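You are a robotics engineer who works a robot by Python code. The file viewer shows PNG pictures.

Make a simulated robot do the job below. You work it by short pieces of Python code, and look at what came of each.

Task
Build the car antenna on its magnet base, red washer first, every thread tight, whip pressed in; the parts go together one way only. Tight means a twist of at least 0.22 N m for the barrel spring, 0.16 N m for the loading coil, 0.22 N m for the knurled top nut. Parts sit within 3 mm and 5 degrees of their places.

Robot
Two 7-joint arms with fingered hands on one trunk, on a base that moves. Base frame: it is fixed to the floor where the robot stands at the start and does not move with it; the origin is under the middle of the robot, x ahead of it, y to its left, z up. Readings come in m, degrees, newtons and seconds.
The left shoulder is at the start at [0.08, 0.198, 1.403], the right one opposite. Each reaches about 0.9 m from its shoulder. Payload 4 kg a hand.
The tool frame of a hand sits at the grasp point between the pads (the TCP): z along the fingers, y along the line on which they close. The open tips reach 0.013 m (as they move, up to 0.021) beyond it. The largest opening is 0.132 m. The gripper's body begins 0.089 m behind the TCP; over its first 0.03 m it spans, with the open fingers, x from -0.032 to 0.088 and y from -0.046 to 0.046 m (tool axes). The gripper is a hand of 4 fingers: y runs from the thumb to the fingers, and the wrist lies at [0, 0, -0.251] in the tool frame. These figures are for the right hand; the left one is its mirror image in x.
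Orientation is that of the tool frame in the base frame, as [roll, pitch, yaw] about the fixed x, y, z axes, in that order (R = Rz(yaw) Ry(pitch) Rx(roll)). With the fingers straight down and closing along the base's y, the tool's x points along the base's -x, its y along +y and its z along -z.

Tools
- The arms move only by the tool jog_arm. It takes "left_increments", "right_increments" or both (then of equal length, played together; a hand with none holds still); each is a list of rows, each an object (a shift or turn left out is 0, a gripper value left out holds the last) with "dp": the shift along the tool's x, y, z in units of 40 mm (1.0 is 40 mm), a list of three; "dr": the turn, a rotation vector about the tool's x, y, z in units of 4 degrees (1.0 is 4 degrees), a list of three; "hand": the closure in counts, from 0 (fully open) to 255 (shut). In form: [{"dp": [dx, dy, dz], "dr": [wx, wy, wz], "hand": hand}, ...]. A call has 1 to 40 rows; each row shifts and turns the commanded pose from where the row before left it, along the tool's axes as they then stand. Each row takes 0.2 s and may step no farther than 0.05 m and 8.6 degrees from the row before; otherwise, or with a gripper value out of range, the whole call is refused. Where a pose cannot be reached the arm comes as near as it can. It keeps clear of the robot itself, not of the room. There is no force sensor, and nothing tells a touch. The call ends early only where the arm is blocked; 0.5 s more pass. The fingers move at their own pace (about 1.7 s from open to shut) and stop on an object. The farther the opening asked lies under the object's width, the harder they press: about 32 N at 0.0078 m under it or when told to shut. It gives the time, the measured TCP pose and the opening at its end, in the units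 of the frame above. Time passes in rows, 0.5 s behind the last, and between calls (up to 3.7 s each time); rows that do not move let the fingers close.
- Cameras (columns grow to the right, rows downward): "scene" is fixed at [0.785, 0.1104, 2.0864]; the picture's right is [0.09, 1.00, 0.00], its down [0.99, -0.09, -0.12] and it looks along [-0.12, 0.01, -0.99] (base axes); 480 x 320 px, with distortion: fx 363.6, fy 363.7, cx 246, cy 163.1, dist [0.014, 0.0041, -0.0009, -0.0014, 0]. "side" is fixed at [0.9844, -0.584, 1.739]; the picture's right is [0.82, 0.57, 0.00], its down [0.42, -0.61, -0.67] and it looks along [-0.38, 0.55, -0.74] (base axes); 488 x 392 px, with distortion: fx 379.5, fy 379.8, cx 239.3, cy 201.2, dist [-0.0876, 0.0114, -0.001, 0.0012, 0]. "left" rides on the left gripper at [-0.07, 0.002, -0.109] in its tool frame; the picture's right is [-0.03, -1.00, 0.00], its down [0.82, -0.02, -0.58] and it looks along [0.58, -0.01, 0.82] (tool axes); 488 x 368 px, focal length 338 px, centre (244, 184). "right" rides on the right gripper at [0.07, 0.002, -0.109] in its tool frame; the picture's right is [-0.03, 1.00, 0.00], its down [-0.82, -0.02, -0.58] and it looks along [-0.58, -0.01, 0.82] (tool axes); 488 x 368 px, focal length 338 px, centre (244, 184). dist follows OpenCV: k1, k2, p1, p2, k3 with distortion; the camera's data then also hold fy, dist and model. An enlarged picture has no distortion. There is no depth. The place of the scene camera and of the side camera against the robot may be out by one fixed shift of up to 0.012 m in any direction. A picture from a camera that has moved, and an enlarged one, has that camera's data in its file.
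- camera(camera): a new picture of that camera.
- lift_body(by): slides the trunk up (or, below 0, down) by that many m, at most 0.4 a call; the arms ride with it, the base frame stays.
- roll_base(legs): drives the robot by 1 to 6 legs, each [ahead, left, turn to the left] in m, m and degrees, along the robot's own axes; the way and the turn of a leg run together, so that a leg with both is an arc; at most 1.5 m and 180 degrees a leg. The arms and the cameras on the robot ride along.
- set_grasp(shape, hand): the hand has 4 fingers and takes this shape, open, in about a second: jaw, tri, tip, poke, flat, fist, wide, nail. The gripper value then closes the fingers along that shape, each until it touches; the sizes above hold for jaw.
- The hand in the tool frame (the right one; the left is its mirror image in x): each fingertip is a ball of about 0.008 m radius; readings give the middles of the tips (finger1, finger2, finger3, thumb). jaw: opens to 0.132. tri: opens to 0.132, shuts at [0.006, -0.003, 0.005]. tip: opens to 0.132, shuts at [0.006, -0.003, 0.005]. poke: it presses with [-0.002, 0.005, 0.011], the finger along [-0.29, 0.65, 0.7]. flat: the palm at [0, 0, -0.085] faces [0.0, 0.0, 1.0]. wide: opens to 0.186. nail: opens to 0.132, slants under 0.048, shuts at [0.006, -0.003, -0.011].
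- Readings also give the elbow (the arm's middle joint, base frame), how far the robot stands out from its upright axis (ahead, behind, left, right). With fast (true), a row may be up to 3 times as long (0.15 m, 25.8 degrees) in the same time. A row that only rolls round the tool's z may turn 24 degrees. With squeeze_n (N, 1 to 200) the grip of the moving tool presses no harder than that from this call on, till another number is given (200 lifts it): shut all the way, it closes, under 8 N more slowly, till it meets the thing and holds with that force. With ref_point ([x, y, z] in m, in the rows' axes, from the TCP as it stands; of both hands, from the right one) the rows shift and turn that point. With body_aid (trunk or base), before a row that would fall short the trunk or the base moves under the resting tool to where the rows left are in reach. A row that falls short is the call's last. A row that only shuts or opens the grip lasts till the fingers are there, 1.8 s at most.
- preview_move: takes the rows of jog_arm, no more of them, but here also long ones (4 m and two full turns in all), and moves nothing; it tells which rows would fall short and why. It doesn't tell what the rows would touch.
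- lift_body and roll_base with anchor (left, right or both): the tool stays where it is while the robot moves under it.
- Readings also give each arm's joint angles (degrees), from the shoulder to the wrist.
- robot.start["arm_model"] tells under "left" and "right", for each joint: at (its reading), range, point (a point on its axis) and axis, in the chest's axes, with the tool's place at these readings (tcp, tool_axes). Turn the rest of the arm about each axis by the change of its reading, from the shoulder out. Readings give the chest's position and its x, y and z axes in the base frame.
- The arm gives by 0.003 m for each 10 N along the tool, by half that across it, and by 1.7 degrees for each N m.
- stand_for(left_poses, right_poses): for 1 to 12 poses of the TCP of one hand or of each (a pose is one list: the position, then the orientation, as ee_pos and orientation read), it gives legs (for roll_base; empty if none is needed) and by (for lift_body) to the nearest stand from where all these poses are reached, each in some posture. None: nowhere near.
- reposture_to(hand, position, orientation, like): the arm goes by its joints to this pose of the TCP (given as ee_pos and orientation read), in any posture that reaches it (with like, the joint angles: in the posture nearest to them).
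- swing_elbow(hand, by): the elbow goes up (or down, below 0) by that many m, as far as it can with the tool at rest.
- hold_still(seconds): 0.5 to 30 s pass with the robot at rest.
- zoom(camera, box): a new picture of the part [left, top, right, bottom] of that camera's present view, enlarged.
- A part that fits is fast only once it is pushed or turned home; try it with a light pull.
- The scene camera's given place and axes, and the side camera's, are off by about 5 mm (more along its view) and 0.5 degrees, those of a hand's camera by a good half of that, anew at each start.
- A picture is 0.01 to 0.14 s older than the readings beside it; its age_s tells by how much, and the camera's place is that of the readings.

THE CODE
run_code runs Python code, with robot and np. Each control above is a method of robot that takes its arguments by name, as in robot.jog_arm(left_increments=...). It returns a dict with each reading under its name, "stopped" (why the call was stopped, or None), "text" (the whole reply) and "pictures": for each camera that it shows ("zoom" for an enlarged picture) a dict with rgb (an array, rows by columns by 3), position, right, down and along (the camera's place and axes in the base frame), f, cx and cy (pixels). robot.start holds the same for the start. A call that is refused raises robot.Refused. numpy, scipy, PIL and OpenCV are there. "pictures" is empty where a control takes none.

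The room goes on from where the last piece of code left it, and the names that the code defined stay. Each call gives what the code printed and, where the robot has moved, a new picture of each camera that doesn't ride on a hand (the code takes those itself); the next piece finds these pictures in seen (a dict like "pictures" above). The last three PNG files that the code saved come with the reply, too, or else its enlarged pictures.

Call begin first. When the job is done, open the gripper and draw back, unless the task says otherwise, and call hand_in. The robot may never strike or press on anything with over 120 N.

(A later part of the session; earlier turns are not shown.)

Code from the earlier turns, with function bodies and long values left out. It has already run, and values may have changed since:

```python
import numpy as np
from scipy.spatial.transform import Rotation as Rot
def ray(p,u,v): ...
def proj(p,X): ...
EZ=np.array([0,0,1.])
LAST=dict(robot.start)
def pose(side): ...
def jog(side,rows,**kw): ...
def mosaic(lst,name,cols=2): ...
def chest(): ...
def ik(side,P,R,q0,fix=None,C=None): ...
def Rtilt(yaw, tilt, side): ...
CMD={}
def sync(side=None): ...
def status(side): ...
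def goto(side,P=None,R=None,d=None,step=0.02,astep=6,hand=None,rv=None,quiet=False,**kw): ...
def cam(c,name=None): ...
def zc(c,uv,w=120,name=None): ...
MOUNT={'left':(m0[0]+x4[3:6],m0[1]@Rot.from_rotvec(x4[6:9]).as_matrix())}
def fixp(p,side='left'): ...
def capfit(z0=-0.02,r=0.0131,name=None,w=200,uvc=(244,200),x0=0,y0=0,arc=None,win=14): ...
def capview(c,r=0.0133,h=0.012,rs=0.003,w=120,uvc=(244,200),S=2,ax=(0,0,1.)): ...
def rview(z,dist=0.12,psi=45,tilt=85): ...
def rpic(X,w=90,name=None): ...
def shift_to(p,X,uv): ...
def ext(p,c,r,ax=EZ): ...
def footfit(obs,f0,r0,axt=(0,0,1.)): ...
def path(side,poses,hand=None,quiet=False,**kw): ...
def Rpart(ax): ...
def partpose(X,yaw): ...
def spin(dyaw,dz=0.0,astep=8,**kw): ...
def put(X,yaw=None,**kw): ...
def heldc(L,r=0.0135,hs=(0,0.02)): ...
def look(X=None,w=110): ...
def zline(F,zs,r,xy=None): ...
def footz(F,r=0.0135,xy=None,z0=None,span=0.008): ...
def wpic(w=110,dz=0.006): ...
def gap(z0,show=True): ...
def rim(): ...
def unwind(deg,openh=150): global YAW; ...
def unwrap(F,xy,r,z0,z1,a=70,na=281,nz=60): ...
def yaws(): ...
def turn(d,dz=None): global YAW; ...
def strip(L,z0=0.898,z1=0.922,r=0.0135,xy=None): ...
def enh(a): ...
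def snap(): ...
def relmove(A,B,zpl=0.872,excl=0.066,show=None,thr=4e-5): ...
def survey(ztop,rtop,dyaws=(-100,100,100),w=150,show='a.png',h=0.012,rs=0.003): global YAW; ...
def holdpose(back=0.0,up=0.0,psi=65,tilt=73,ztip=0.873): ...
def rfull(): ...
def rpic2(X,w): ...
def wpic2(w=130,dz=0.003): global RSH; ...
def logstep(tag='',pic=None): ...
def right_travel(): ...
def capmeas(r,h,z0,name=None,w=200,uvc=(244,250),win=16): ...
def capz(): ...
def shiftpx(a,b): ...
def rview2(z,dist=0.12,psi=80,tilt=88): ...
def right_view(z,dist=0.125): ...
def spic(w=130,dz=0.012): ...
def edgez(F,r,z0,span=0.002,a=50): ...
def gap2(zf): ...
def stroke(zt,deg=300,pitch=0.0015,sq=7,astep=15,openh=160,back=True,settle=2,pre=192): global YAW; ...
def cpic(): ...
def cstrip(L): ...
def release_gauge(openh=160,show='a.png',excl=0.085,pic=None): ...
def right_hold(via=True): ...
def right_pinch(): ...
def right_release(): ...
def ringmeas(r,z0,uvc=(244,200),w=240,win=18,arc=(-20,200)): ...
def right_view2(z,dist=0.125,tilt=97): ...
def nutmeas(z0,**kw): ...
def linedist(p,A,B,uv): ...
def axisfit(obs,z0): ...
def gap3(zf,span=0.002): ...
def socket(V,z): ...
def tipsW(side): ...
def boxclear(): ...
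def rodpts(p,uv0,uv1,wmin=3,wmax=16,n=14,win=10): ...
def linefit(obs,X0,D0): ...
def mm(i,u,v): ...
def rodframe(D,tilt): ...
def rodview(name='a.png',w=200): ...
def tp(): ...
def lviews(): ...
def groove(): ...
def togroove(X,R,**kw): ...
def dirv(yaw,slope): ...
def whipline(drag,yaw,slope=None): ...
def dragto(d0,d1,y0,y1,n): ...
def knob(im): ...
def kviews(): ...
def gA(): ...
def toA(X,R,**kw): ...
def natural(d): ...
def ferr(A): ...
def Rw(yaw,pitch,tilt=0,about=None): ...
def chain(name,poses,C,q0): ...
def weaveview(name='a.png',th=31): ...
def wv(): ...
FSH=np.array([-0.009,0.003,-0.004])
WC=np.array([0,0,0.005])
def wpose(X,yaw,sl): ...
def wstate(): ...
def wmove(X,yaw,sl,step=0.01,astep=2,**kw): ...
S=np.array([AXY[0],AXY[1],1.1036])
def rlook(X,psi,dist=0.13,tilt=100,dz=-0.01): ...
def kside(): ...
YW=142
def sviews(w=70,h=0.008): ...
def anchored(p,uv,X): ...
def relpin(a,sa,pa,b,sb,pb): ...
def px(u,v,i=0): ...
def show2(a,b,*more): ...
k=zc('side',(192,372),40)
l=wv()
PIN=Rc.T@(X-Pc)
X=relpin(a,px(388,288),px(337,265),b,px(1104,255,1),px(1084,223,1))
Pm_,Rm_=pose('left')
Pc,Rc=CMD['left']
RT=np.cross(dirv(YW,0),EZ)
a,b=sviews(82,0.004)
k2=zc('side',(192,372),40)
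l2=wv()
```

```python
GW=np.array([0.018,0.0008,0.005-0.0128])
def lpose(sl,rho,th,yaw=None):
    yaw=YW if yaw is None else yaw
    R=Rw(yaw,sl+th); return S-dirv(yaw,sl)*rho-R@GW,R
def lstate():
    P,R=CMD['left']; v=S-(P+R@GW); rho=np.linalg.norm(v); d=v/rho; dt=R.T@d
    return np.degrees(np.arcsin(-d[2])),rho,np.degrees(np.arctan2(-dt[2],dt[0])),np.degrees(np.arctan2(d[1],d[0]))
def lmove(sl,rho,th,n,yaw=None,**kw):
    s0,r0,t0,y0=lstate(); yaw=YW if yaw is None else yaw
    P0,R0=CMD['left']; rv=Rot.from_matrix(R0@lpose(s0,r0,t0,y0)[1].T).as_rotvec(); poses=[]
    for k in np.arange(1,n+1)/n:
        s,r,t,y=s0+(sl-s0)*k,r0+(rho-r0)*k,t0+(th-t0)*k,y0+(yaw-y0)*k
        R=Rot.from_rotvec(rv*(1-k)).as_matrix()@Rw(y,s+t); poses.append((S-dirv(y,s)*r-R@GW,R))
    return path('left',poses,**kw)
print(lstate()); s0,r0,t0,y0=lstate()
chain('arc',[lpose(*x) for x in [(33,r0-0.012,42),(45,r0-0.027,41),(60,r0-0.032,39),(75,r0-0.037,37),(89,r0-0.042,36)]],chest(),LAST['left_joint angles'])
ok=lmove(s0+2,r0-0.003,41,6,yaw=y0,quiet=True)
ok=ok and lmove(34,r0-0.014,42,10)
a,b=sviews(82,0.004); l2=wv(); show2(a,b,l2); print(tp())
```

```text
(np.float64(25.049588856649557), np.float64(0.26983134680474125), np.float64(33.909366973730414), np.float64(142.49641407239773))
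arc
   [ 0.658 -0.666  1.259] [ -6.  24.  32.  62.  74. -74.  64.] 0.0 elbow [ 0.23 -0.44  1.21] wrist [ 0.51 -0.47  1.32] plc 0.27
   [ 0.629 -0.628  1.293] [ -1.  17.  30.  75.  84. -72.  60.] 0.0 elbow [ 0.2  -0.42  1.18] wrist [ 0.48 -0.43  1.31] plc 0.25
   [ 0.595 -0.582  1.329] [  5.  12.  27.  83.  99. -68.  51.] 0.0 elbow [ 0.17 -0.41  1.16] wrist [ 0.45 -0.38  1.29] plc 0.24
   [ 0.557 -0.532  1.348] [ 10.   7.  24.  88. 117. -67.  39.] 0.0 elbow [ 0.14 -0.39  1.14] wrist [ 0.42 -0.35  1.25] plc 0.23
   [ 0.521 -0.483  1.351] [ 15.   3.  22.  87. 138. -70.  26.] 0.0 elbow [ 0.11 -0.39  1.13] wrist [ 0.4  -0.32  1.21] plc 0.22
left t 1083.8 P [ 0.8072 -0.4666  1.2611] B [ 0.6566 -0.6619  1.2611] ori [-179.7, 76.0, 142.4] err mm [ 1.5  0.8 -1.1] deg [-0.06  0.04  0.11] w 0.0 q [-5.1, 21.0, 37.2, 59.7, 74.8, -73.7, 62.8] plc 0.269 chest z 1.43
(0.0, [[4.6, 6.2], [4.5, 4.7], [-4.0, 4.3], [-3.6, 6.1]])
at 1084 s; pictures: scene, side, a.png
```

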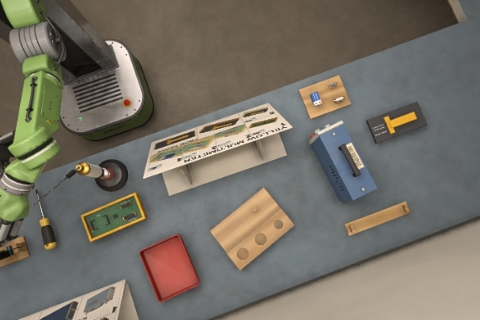

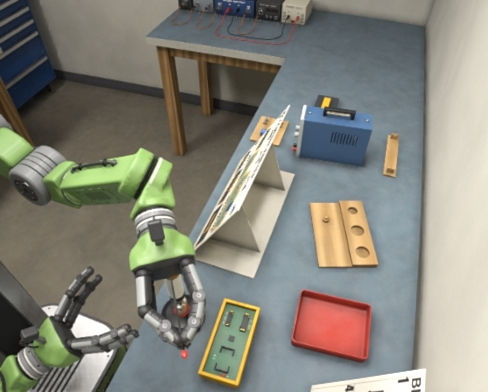

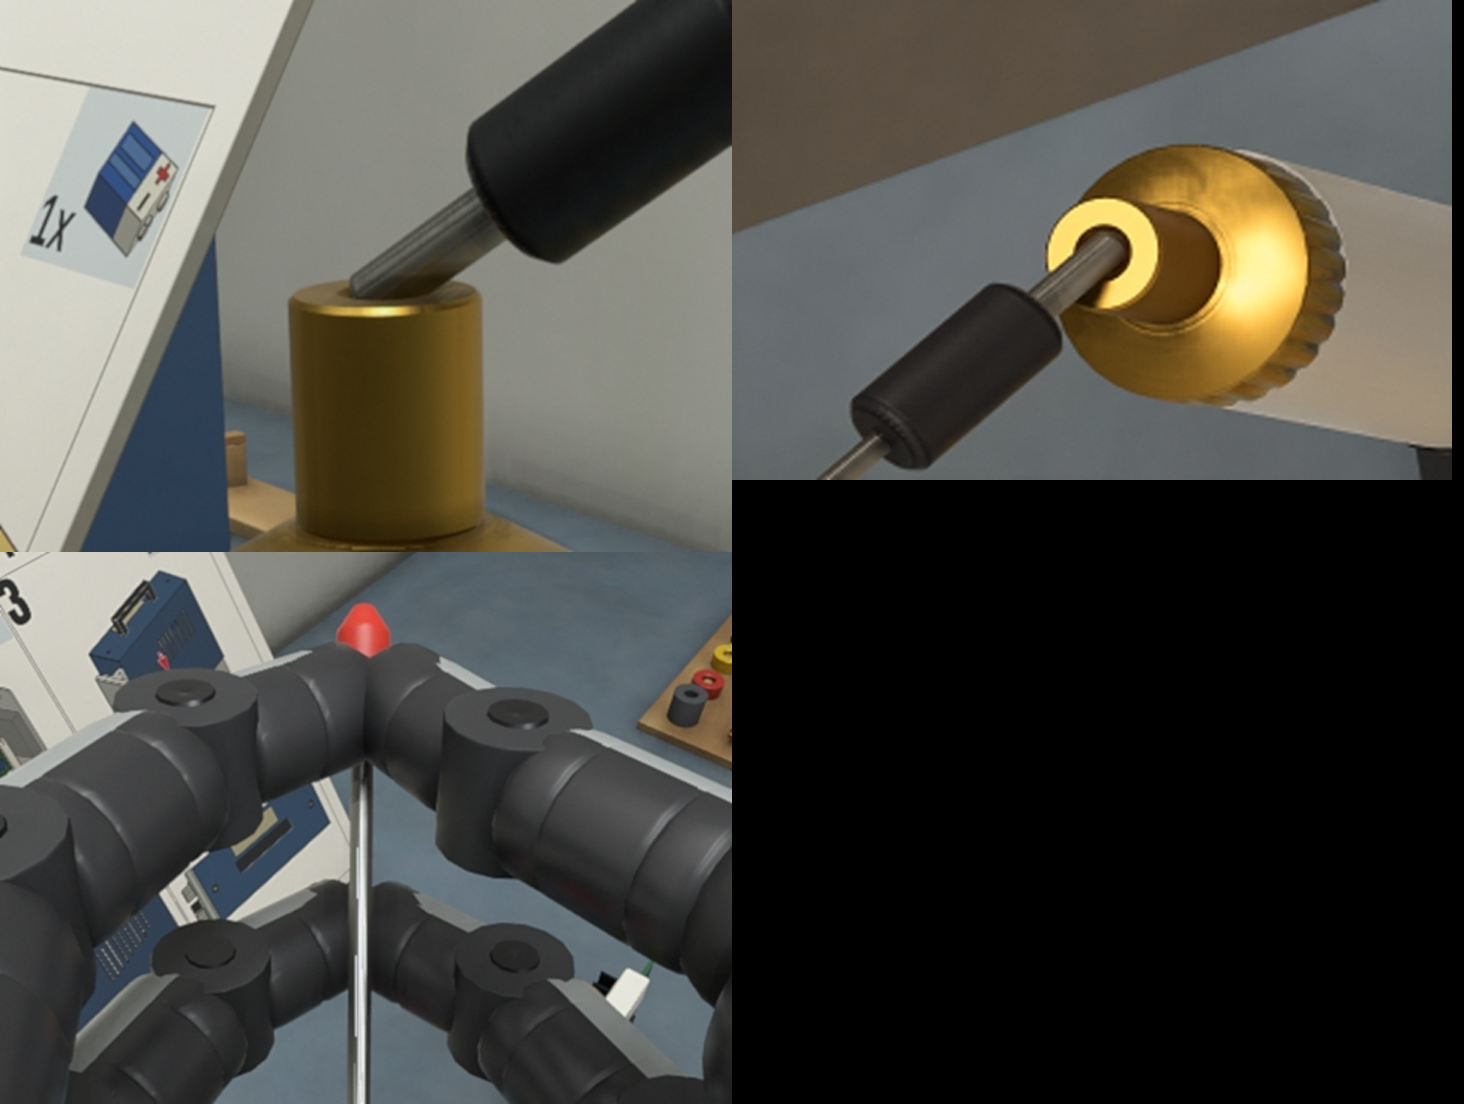

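```python
ok=lmove(55,r0-0.029,40,18); a0,b0=sviews(82,0.004); print(tp())
ok=ok and lmove(70,r0-0.036,38,14); a,b=sviews(82,0.004); print(tp())
show2(a0,b0,a,cam('left'))
```

```text
left t 1092.0 P [ 0.7439 -0.4173  1.3206] B [ 0.6085 -0.5977  1.3206] ori [-3.1, 85.0, -41.1] err mm [1.  1.1 1.1] deg [-0.21  0.17 -0.01] w 0.0 q [2.9, 9.0, 38.1, 73.4, 94.7, -68.4, 51.9] plc 0.248 chest z 1.4296
(0.0, [[4.9, 5.5], [4.5, 4.7], [-5.2, 5.8], [-3.6, 4.3]])
left t 1095.4 P [ 0.6939 -0.3785  1.343 ] B [ 0.5704 -0.5472  1.343 ] ori [-1.6, 72.0, -39.5] err mm [0.3 1.4 0.1] deg [-0.39  0.31  0.02] w 0.0 q [8.6, 3.4, 35.1, 80.0, 112.1, -66.7, 41.2] plc 0.238 chest z 1.4296
(0.0, [[4.9, 5.5], [4.5, 4.7], [-5.2, 5.8], [-3.6, 4.3]])
at 1096 s; pictures: scene, side, a.png
```

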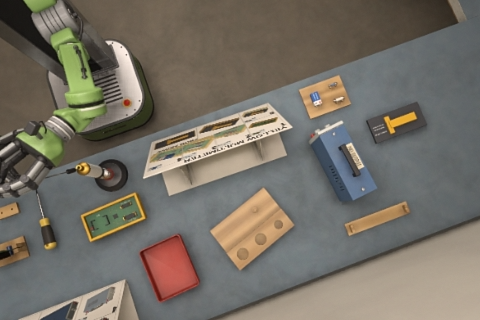

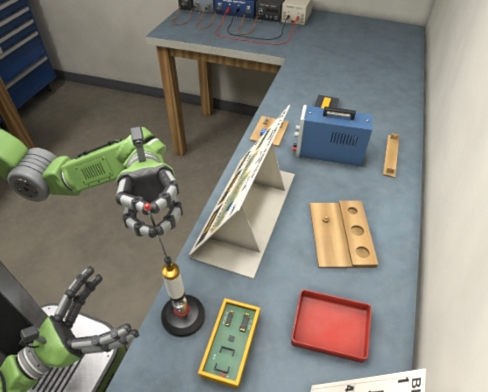

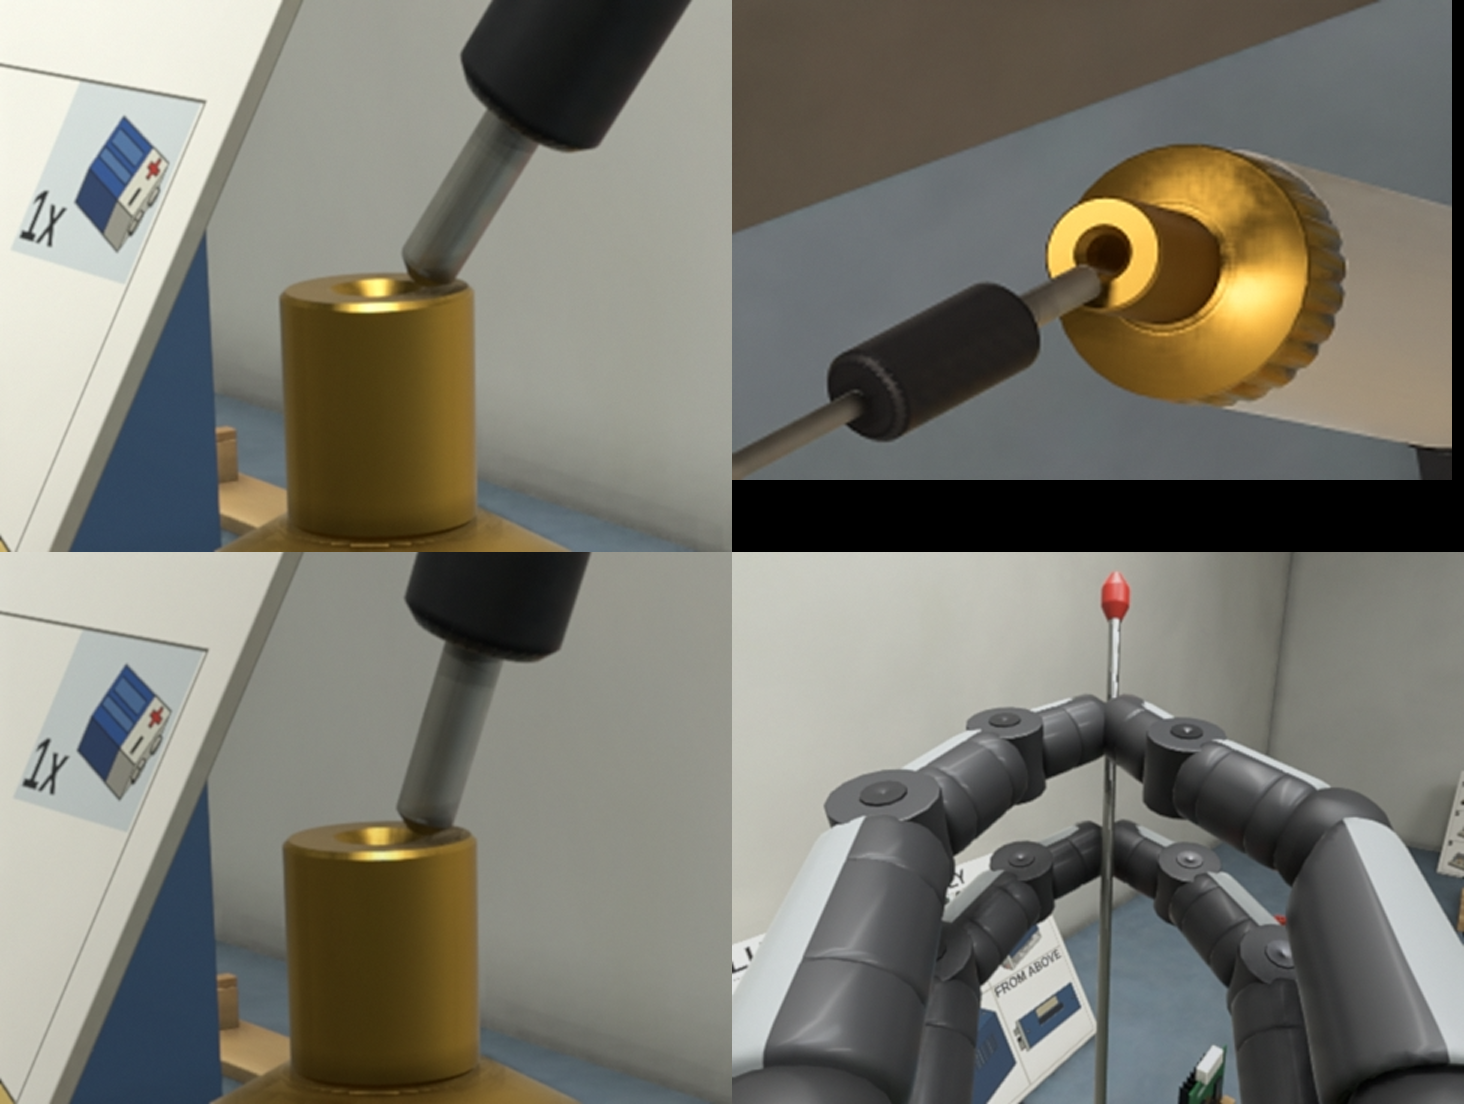

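```python
def sviews3(w=82,h=0.012):
    p=cam('right'); a=zc('right',proj(p,S+EZ*h),w); sc=cam('scene'); b=zc('scene',proj(sc,S-FSH+EZ*h),36); sd=cam('side'); c=zc('side',proj(sd,S-FSH+EZ*h),40); return a,b,c
a,b,c=sviews3(110,0.018); show2(a,b,c); print('right' in MOUNT, LAST['right_fingertips'])
```

```text
False [[0.0181, 0.0741, 0.005], [-0.0179, 0.0733, 0.0053], [-0.0182, -0.0737, 0.0045], [0.0184, -0.074, 0.0057]]
at 1098 s; pictures: a.png
```

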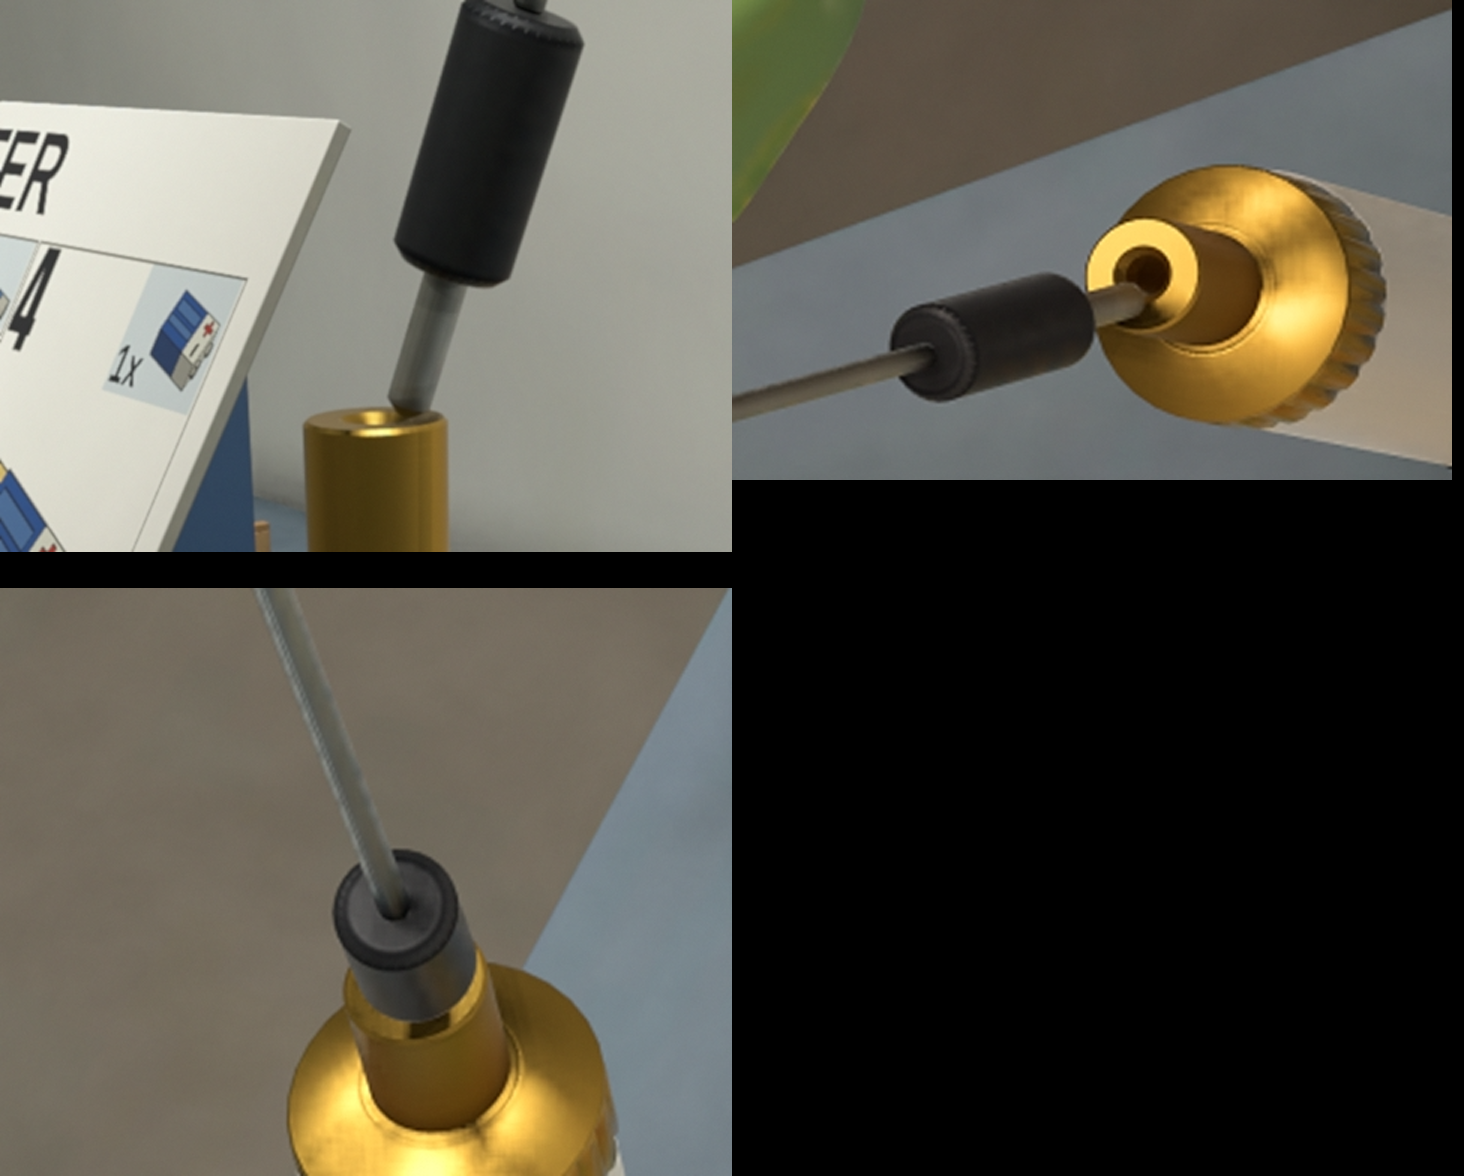

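```python
XP=relpin(a,px(375,418),px(410,405),b,px(1142,274,1),px(1133,299,1))
XT=relpin(a,px(375,418),px(525,14),b,px(1142,274,1),px(926,356,1))
U=(XT-XP)/np.linalg.norm(XT-XP); print('len',np.linalg.norm(XT-XP),'slope',np.degrees(np.arcsin(U[2])))
o,d=ray(a,*px(375,418)); RSH=(S-o)-d*np.dot(S-o,d); print('right cam shift',RSH)
need=(S-XP)*[1,1,0]; hp=np.degrees(np.arctan2(need[1],need[0])); print('push heading',hp,np.linalg.norm(need))
XF=XP+U*0.023   # point on the ferrule's axis to push at
PSI=72; RR=Rtilt(PSI,90,'right')
def nudgepose(gap,back=0.0,half=0.0376):
    ball=XF+RR[:,1]*(0.00635/np.cos(np.radians(19))+0.0078+gap)-RR[:,2]*back
    return ball-RR@np.array([0.018,half,0.005]),RR
Pn,_=nudgepose(0.012); print(Pn-S)
q,e=ik('right',Pn,RR,LAST['right_joint angles']); print(np.round(q),e)
sync('right'); jog('right',[{'hand':140}],squeeze_n=2); print(LAST['right_fingertips'])
ok=goto('right',*nudgepose(0.012,0.05),step=0.012,astep=2)
p=cam('right'); a,b,c=sviews3(110,0.018); show2(p,c,a,b); status('left')
```

```text
pin end: along, right, up mm [-3.35  1.6   1.25] [0.0002 0.0002]
pin end: along, right, up mm [-17.21   0.46  39.77] [0.0003 0.0003]
len 0.04095062010705752 slope 70.15021738224361
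right cam shift [-0.0009 -0.0002 -0.0031]
push heading 167.57164316560426 0.0037127268290123947
[-0.0027 -0.0074  0.0049]
[-17. -13.  52.  49. 105. -47.   9.] 3.102764953821074e-08
[[0.0181, 0.0377, 0.0045], [-0.0184, 0.0379, 0.0055], [-0.0179, -0.0368, 0.0053], [0.0181, -0.0382, 0.0051]]
right t 1104.8 P [ 0.6118 -0.3849  1.1068] B [ 0.4895 -0.5318  1.1068] ori [73.3, -89.6, 178.6] err mm [ 0.3 -1.  -1.7] deg [-0.01 -0.4  -0.1 ] w 0.0596 q [-11.8, -24.2, 57.9, 54.0, 106.5, -52.8, 10.0] plc 0.423 chest z 1.4296
left t 1104.8 P [ 0.6942 -0.3781  1.3429] B [ 0.5708 -0.5469  1.3429] ori [-1.7, 72.0, -39.6] err mm [0.6 1.8 0. ] deg [-0.41  0.33  0.02] w 0.0 q [8.6, 3.4, 35.1, 80.0, 112.2, -66.7, 41.2] plc 0.237 chest z 1.4296
at 1105 s; pictures: scene, side, a.png
```

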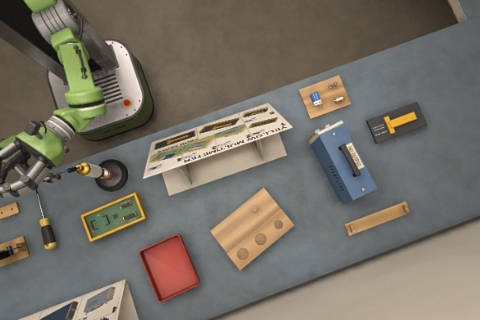

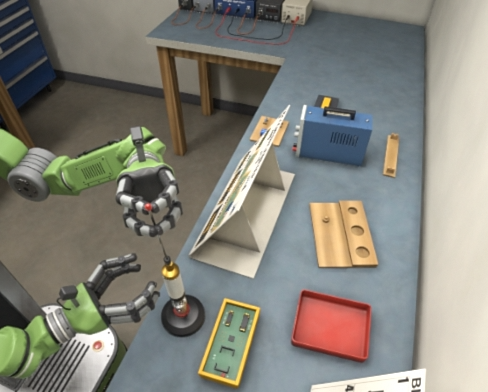

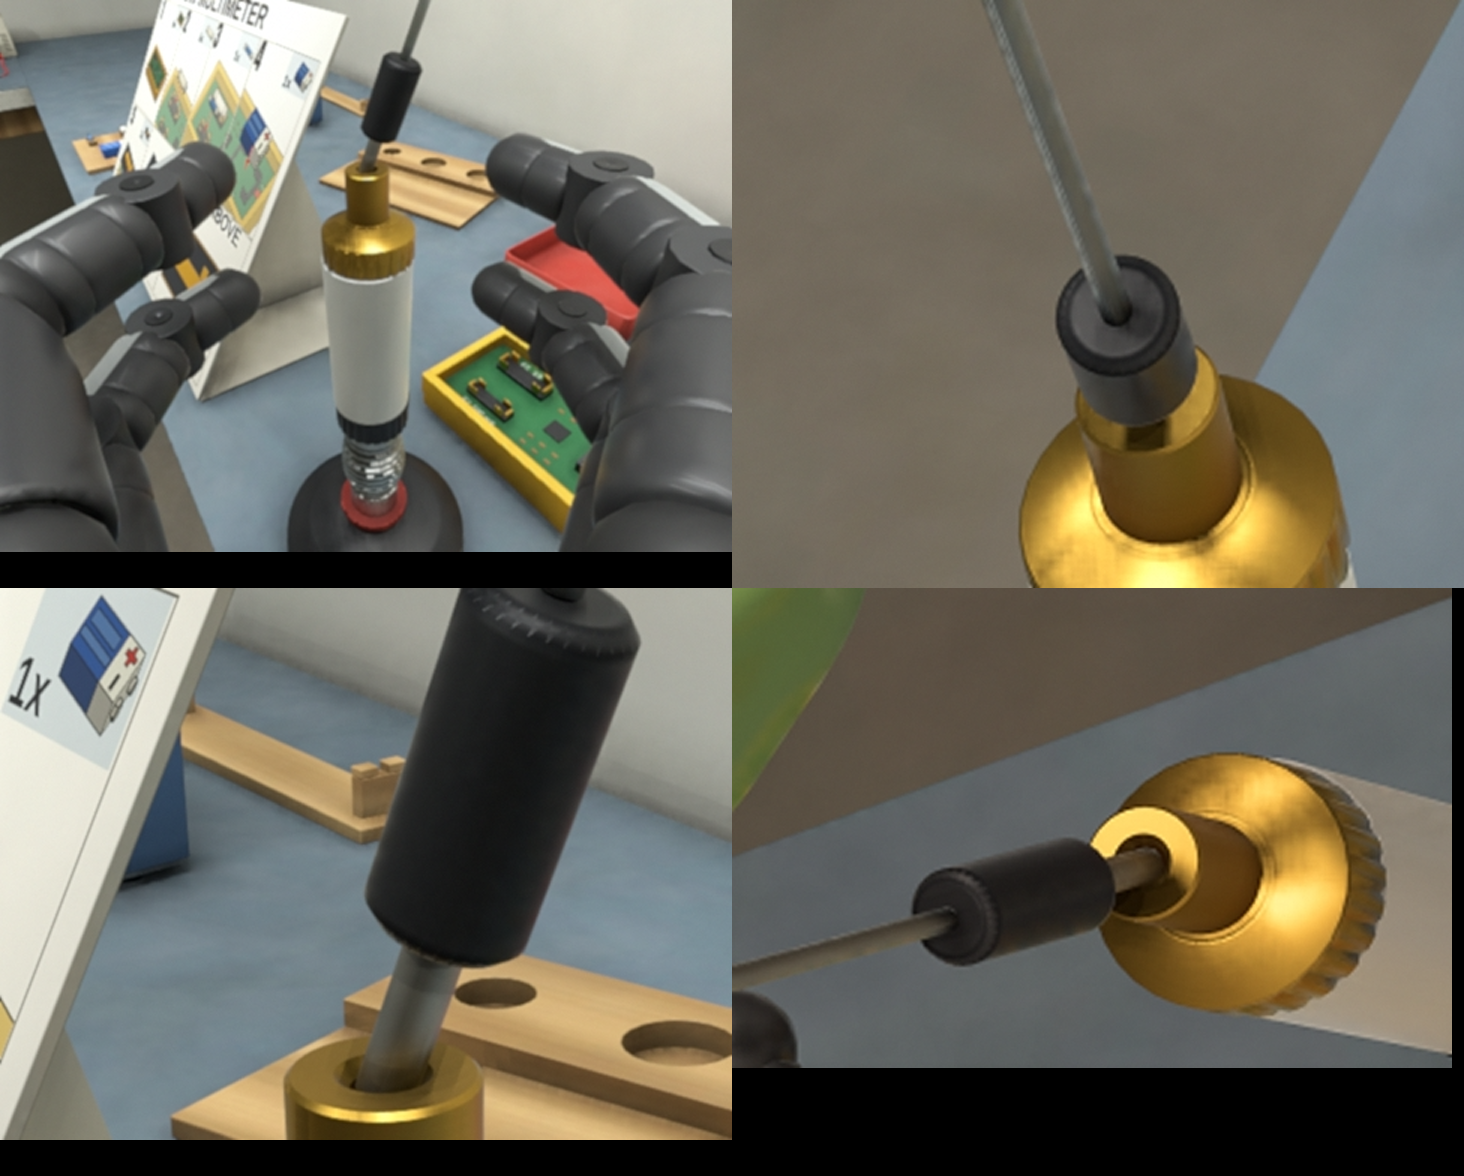

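```python
print(lstate())
def rv_(w=82,h=0.012):
    p=cam('right'); return zc('right',proj(p,S+EZ*h-RSH),w)
ims=[rv_(110,0.012)]
ok=lmove(79,r0-0.041,37,10); ims.append(rv_(110,0.012)); print(tp())
ok=ok and lmove(86,r0-0.046,36,8); ims.append(rv_(110,0.012)); print(tp())
ims.append(cam('left')); show2(*ims)
```

```text
(np.float64(70.00000000000001), np.float64(0.23383134680474119), np.float64(38.00000000000001), np.float64(142.0))
left t 1109.9 P [ 0.6618 -0.3533  1.348 ] B [ 0.546  -0.5145  1.348 ] ori [-0.4, 63.8, -38.4] err mm [-1.1  2.5  0.2] deg [-0.26 -0.05 -0.04] w 0.0 q [11.9, 1.4, 31.8, 82.2, 124.7, -67.8, 33.4] plc 0.23 chest z 1.4296
(0.0, [[4.9, 5.5], [4.5, 4.7], [-3.6, 6.1], [-3.6, 4.3]])
left t 1112.1 P [ 0.6388 -0.3352  1.3465] B [ 0.5286 -0.491   1.3465] ori [-0.2, 57.7, -38.6] err mm [-0.4  2.1  0.2] deg [-0.27 -0.17 -0.43] w 0.0 q [14.0, 0.4, 28.8, 82.7, 135.0, -70.3, 27.8] plc 0.224 chest z 1.4296
(0.0, [[4.9, 5.5], [4.5, 4.7], [-3.9, 4.9], [-3.6, 4.3]])
at 1112 s; pictures: scene, side, a.png
```

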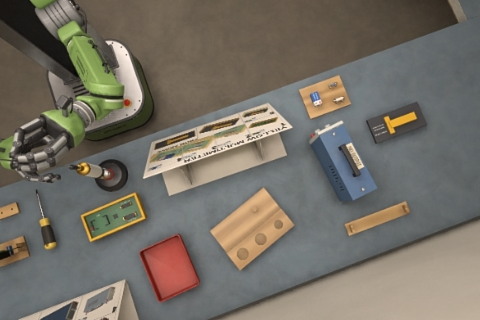

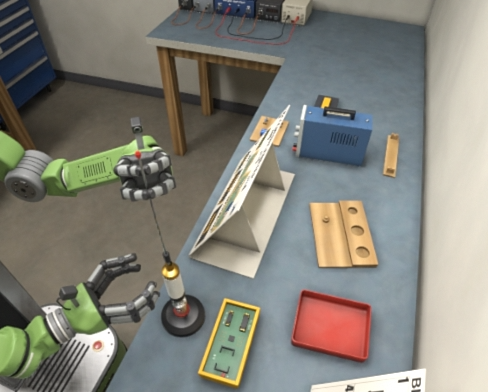

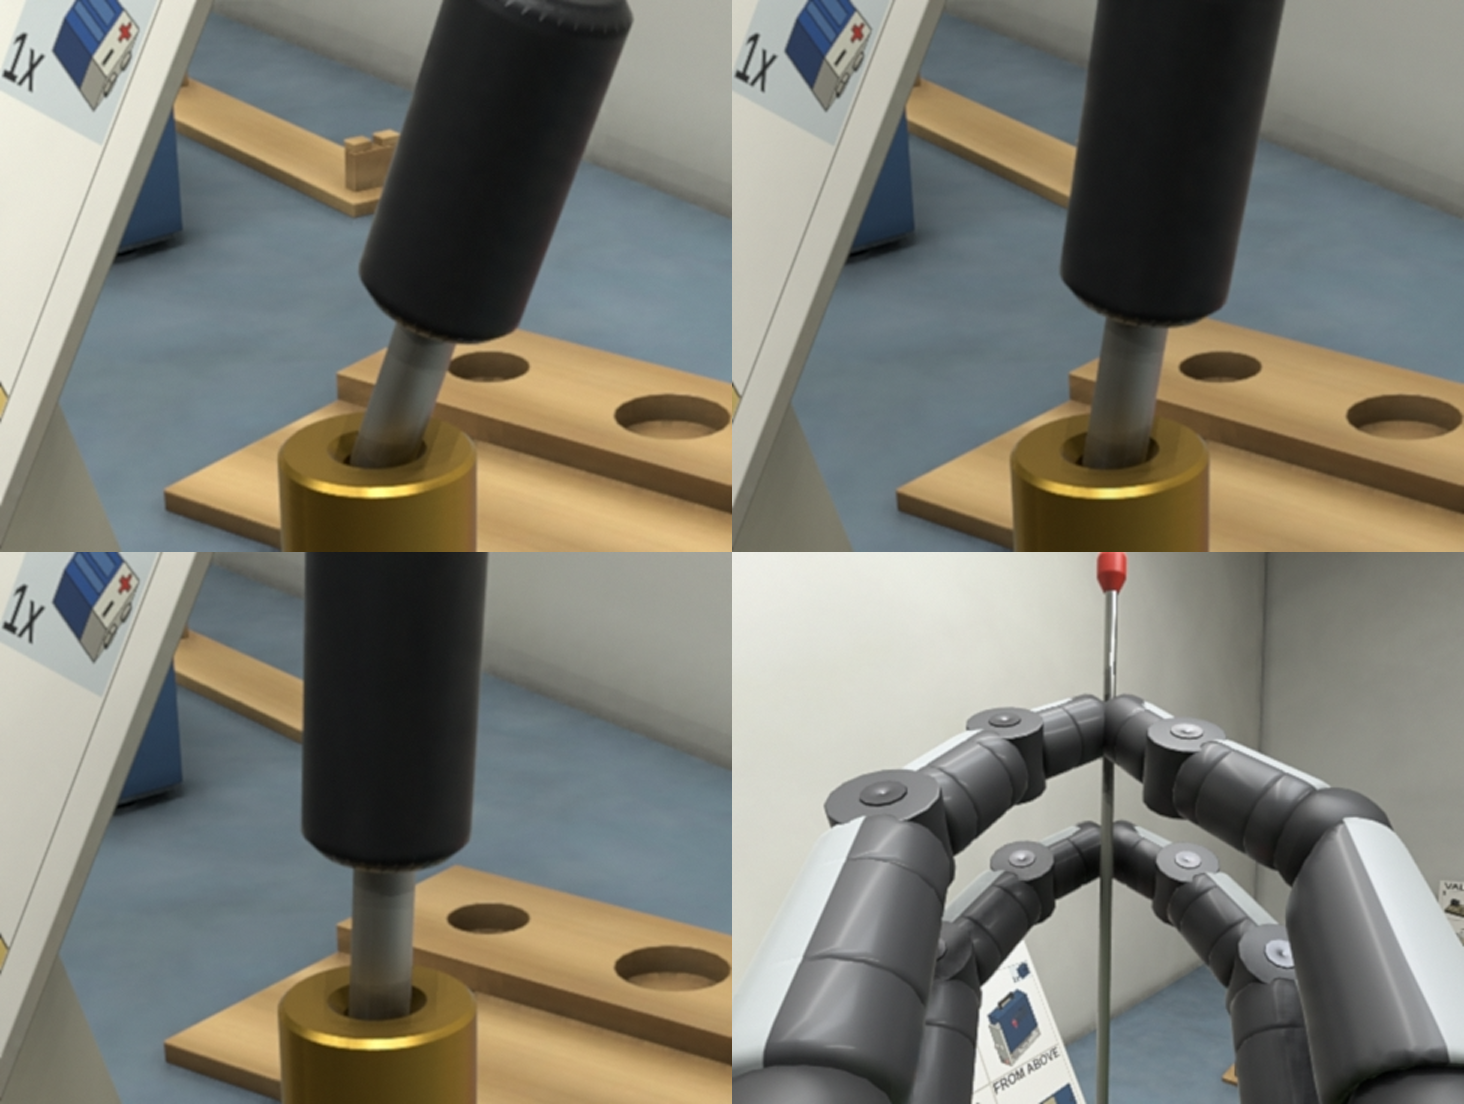

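```python
ok=lmove(89.5,r0-0.048,35,6); P,R=pose('left'); print('groove off axis mm',((P+R@GW)-S)[:2]*1000)
PSI=72; RP=Rtilt(PSI,94,'right'); hR=dirv(PSI,0)
def presspose(zb,gap,lat=0.0):
    """lower pair's centre line at height zb, its outer groove gap short of the rod"""
    c=np.array([S[0],S[1],zb])-hR*(0.0083+gap)+RP[:,1]*lat
    return c-RP@np.array([-0.018,0,0.005]),RP
sync('right')
ok=goto('right',*presspose(1.158,0.05),step=0.012,astep=2)
jog('right',[{'hand':255}]+[{}]*2,squeeze_n=8); print(LAST['right_fingertips'])
ok=ok and goto('right',*presspose(1.158,0.012),step=0.008)
def rviews():
    p=cam('right'); return p,zc('right',(244,215),200)
p,z=rviews(); sd=cam('side'); c=zc('side',proj(sd,S-FSH+EZ*0.05),70); show2(p,z,c,wv())
```

```text
left t 1115.8 P [ 0.6267 -0.3269  1.3453] B [ 0.5191 -0.4798  1.3453] ori [-0.3, 55.5, -38.6] err mm [-1.   1.5  0.6] deg [-0.13  0.11 -0.35] w 0.0 q [15.2, -0.2, 27.9, 83.1, 138.7, -71.7, 26.4] plc 0.224 chest z 1.4296
groove off axis mm [0.4693 0.2209]
right t 1117.4 P [ 0.6094 -0.3889  1.1753] B [ 0.4861 -0.5351  1.1753] ori [-3.1, -86.4, -105.2] err mm [-0.3  1.4 -0.3] deg [-0.32  0.31 -0.29] w 0.0596 q [-11.2, -28.6, 64.6, 59.5, 103.7, -53.1, 18.3] plc 0.43 chest z 1.4296
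[[0.019, 0.0056, 0.0058], [-0.0182, 0.0047, 0.005], [-0.0177, -0.0078, 0.0051], [0.0174, -0.0047, 0.0062]]
right t 1122.0 P [ 0.6217 -0.354   1.1755] B [ 0.5071 -0.5046  1.1755] ori [-2.3, -86.4, -105.7] err mm [ 0.3  0.1 -0.1] deg [-0.34  0.26  0.01] w 0.0 q [-15.3, -21.6, 61.9, 54.9, 102.3, -48.3, 16.4] plc 0.393 chest z 1.4296
at 1122 s; pictures: scene, side, a.png
```

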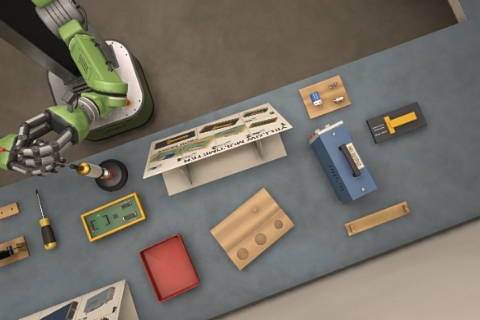

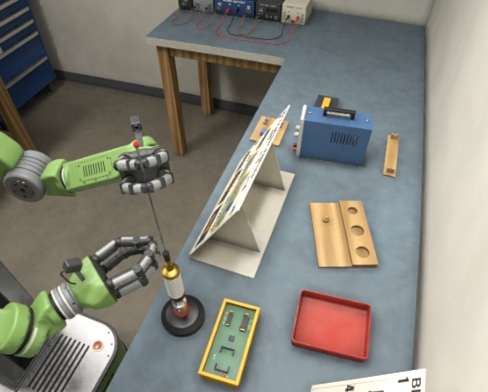

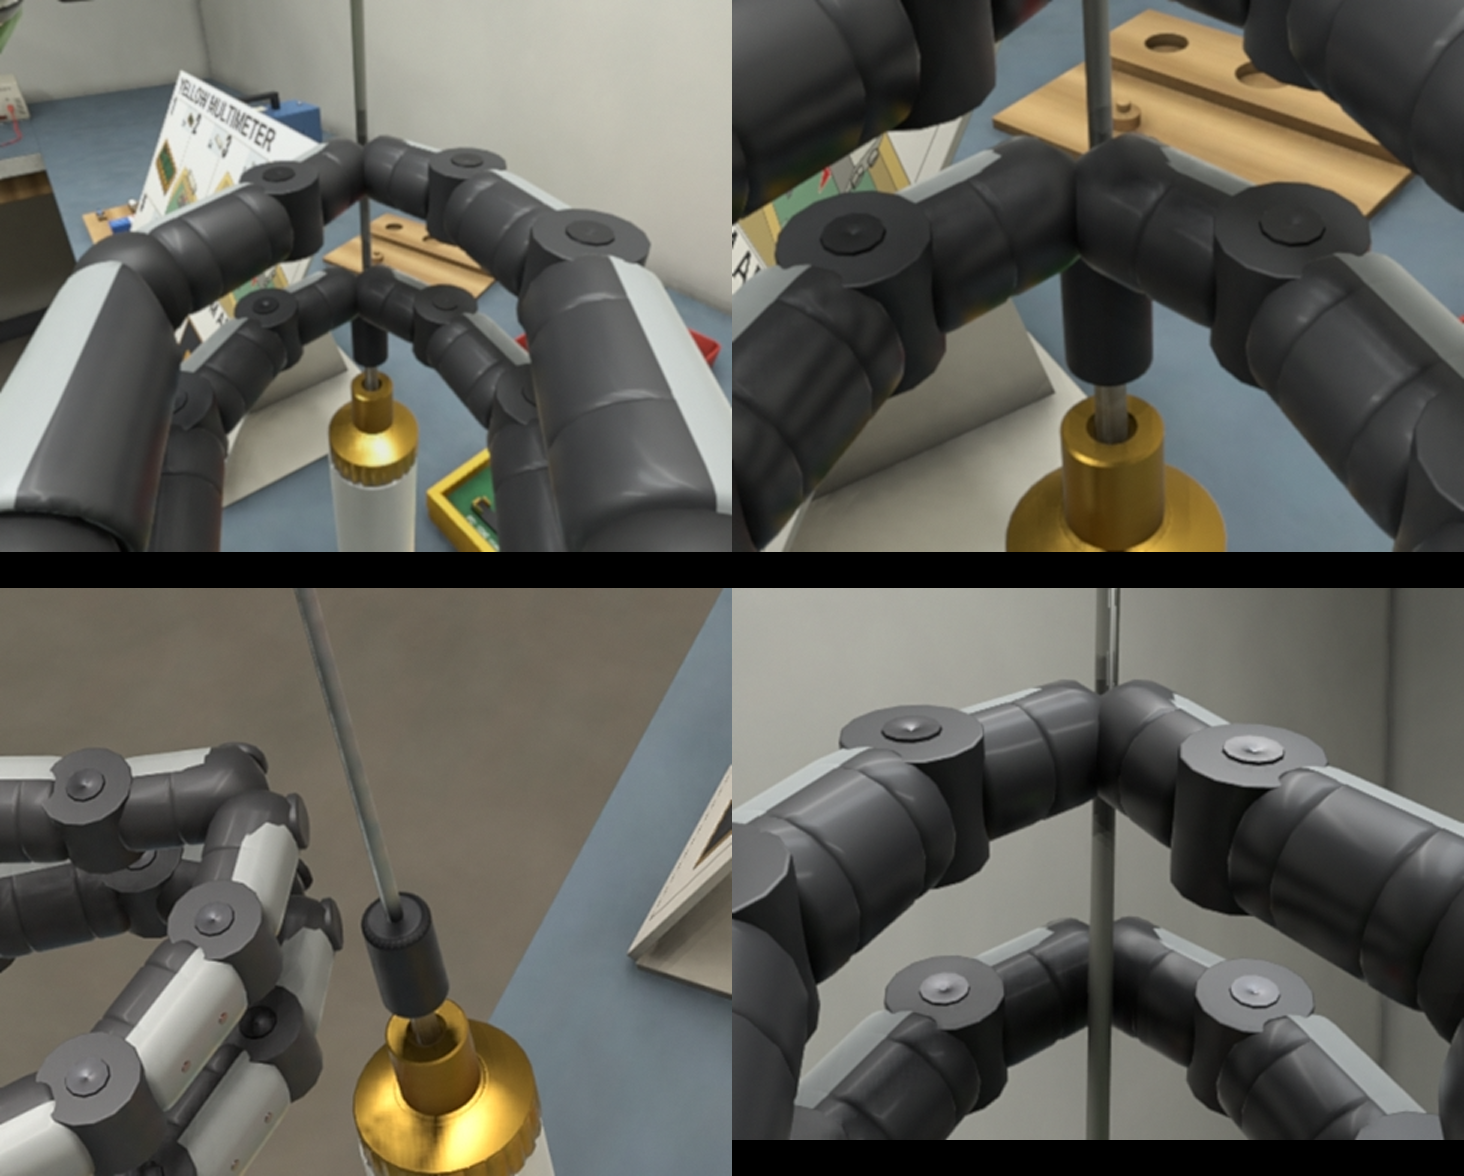

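```python
LAT=0.003
def pviews():
    z=zc('right',(244,222),130); sd=cam('side'); c=zc('side',proj(sd,S-FSH+EZ*0.04),50); return z,c
ok=goto('right',*presspose(1.157,0.005,LAT),step=0.002); z1,c1=pviews(); l1=fixp(zc('left',(246,150),160))
ok=goto('right',*presspose(1.157,0.0025,LAT),step=0.001); z2,c2=pviews(); l2=fixp(zc('left',(246,150),160))
mosaic([x['rgb'] for x in (z1,c1,l1,z2,c2,l2)],'a.png',cols=3); print(LAST['right_fingertips'])
```

```text
right t 1125.3 P [ 0.6271 -0.3485  1.1746] B [ 0.5138 -0.5007  1.1746] ori [-1.6, -86.4, -106.4] err mm [ 0.6 -0.1 -0. ] deg [-0.35  0.22  0.  ] w 0.0 q [-15.6, -19.6, 60.9, 53.6, 102.5, -47.9, 15.8] plc 0.387 chest z 1.43
right t 1126.6 P [ 0.6278 -0.3452  1.1739] B [ 0.5153 -0.4977  1.1739] ori [-2.4, -86.4, -105.9] err mm [ 0.6  0.8 -0.7] deg [-0.34  0.27 -0.29] w 0.0 q [-15.9, -19.0, 60.7, 53.2, 102.4, -47.6, 15.8] plc 0.384 chest z 1.43
[[0.019, 0.0056, 0.0058], [-0.0179, 0.003, 0.0048], [-0.0177, -0.0078, 0.0051], [0.0178, -0.0064, 0.0044]]
at 1127 s; pictures: scene, side, a.png
```

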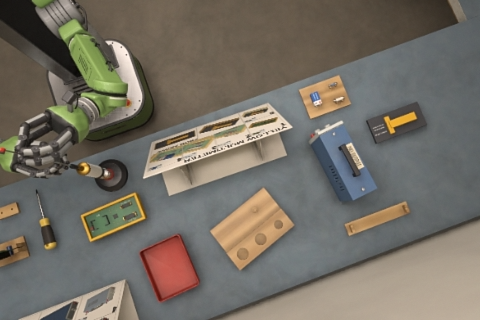

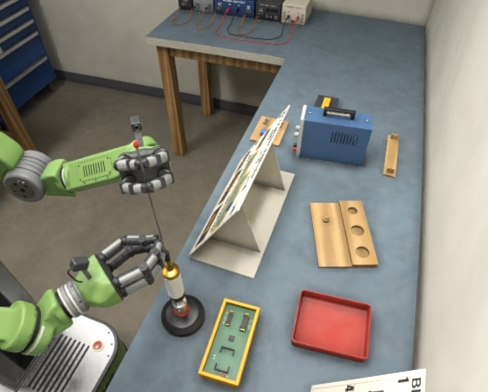

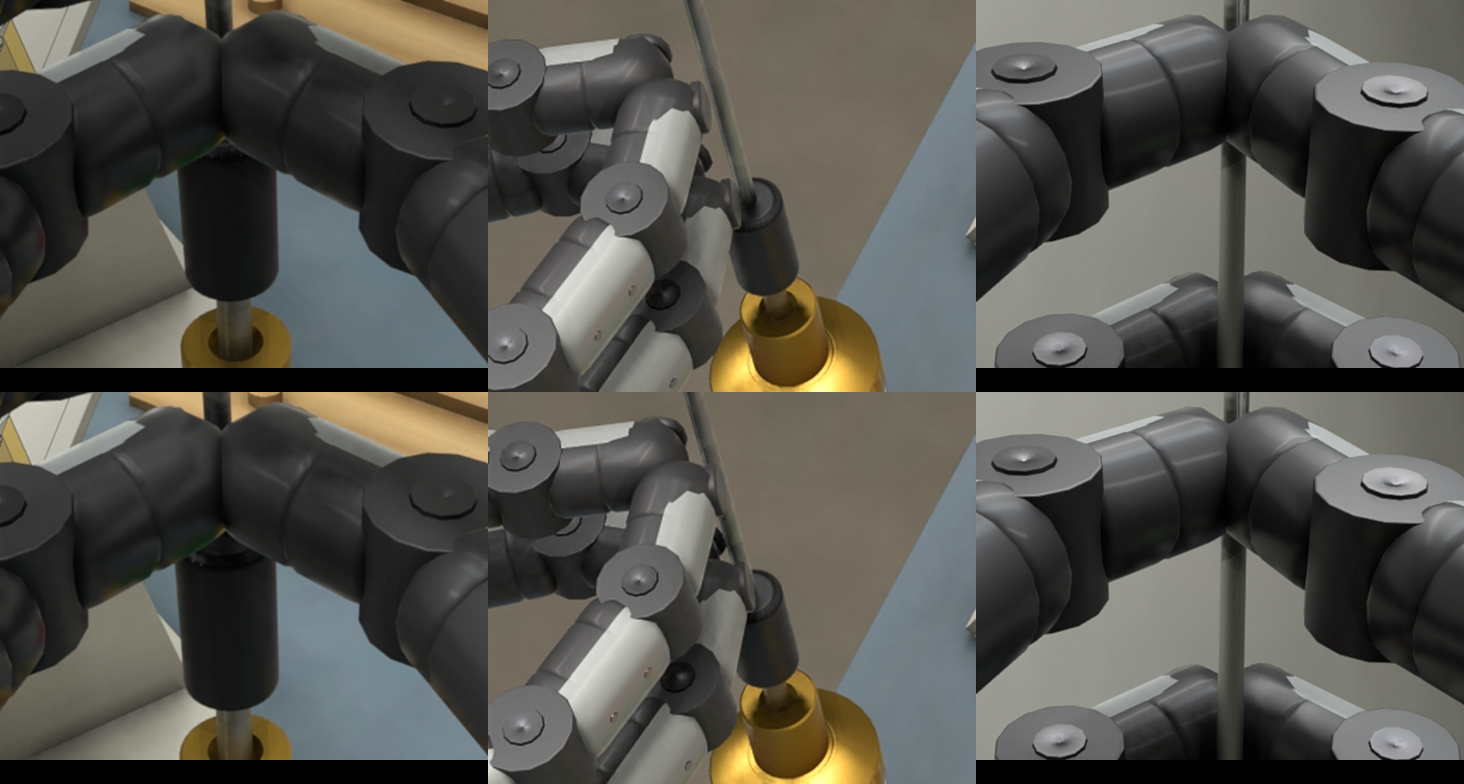

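```python
def rodcol():
    p=zc('left',(246,172),82); g=p['rgb'].astype(float).mean(2)[110:230].mean(0); d=np.abs(np.gradient(np.convolve(g,np.ones(3)/3,'same')))
    seg=d[150:340]; i=seg.argmax(); seg2=seg.copy(); seg2[max(0,i-20):i+20]=0; j=seg2.argmax(); return (150+min(i,j),150+max(i,j)),p
c0,p0=rodcol(); print(c0); GAP=0.0025; ims=[p0]
for k in range(5):
    GAP-=0.0007; goto('right',*presspose(1.157,GAP,LAT),step=0.001,quiet=True); c1,p1=rodcol(); P,R=pose('right'); print(round(GAP*1000,1),c1,'read gap',round((np.dot(S-(P+R@np.array([-0.018,0,0.005])),hR)-0.0083)*1000,1))
    if abs(np.mean(c1)-np.mean(c0))>4: break
z2,c2=pviews(); mosaic([x['rgb'] for x in (z2,c2,p0,p1)],'a.png',cols=2); print(LAST['right_fingertips'])
```

```text
(np.int64(254), np.int64(292))
1.8 (np.int64(254), np.int64(292)) read gap 1.6
1.1 (np.int64(243), np.int64(293)) read gap 1.5
[[0.019, 0.0056, 0.0058], [-0.0179, 0.003, 0.0048], [-0.0177, -0.0078, 0.0051], [0.0178, -0.0064, 0.0044]]
at 1130 s; pictures: scene, side, a.png
```

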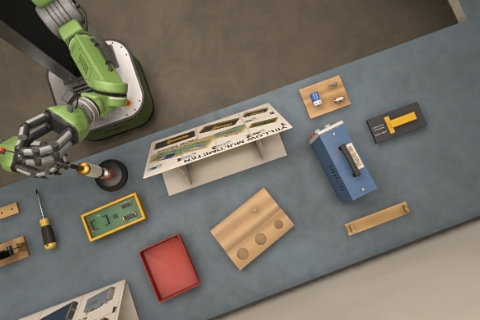

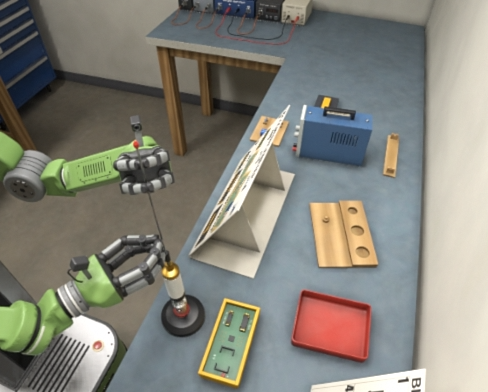

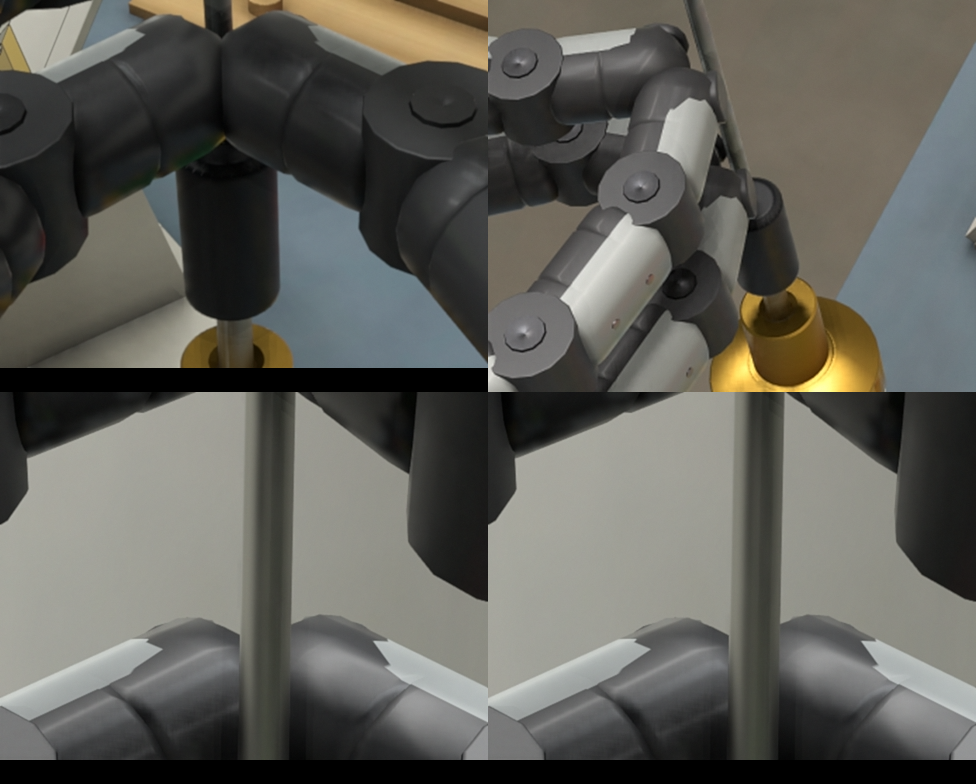

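```python
def rodprof():
    p=zc('left',(246,172),82); g=p['rgb'].astype(float).mean(2)[100:200].mean(0); g=g/np.median(g[120:220]); return np.gradient(g),p
def shift(g0,g1): 
    s=np.arange(-80,81); cc=[np.dot(g0[200:340],g1[200+k:340+k]) for k in s]; return s[int(np.argmax(cc))]
g0,p0=rodprof()
for k in range(5):
    GAP-=0.0007; goto('right',*presspose(1.157,GAP,LAT),step=0.001,quiet=True); g1,p1=rodprof(); P,R=pose('right'); sh=shift(g0,g1); print(round(GAP*1000,1),sh,'read gap',round((np.dot(S-(P+R@np.array([-0.018,0,0.005])),hR)-0.0083)*1000,1))
    if abs(sh)>4: break
z2,c2=pviews(); mosaic([x['rgb'] for x in (z2,c2,p0,p1)],'a.png',cols=2); print(LAST['right_fingertips'])
```

```text
0.4 0 read gap -0.2
-0.3 -20 read gap 0.9
[[0.019, 0.0056, 0.0058], [-0.0181, 0.0024, 0.0047], [-0.0178, -0.0059, 0.0048], [0.0178, -0.0064, 0.0044]]
at 1134 s; pictures: scene, side, a.png
```

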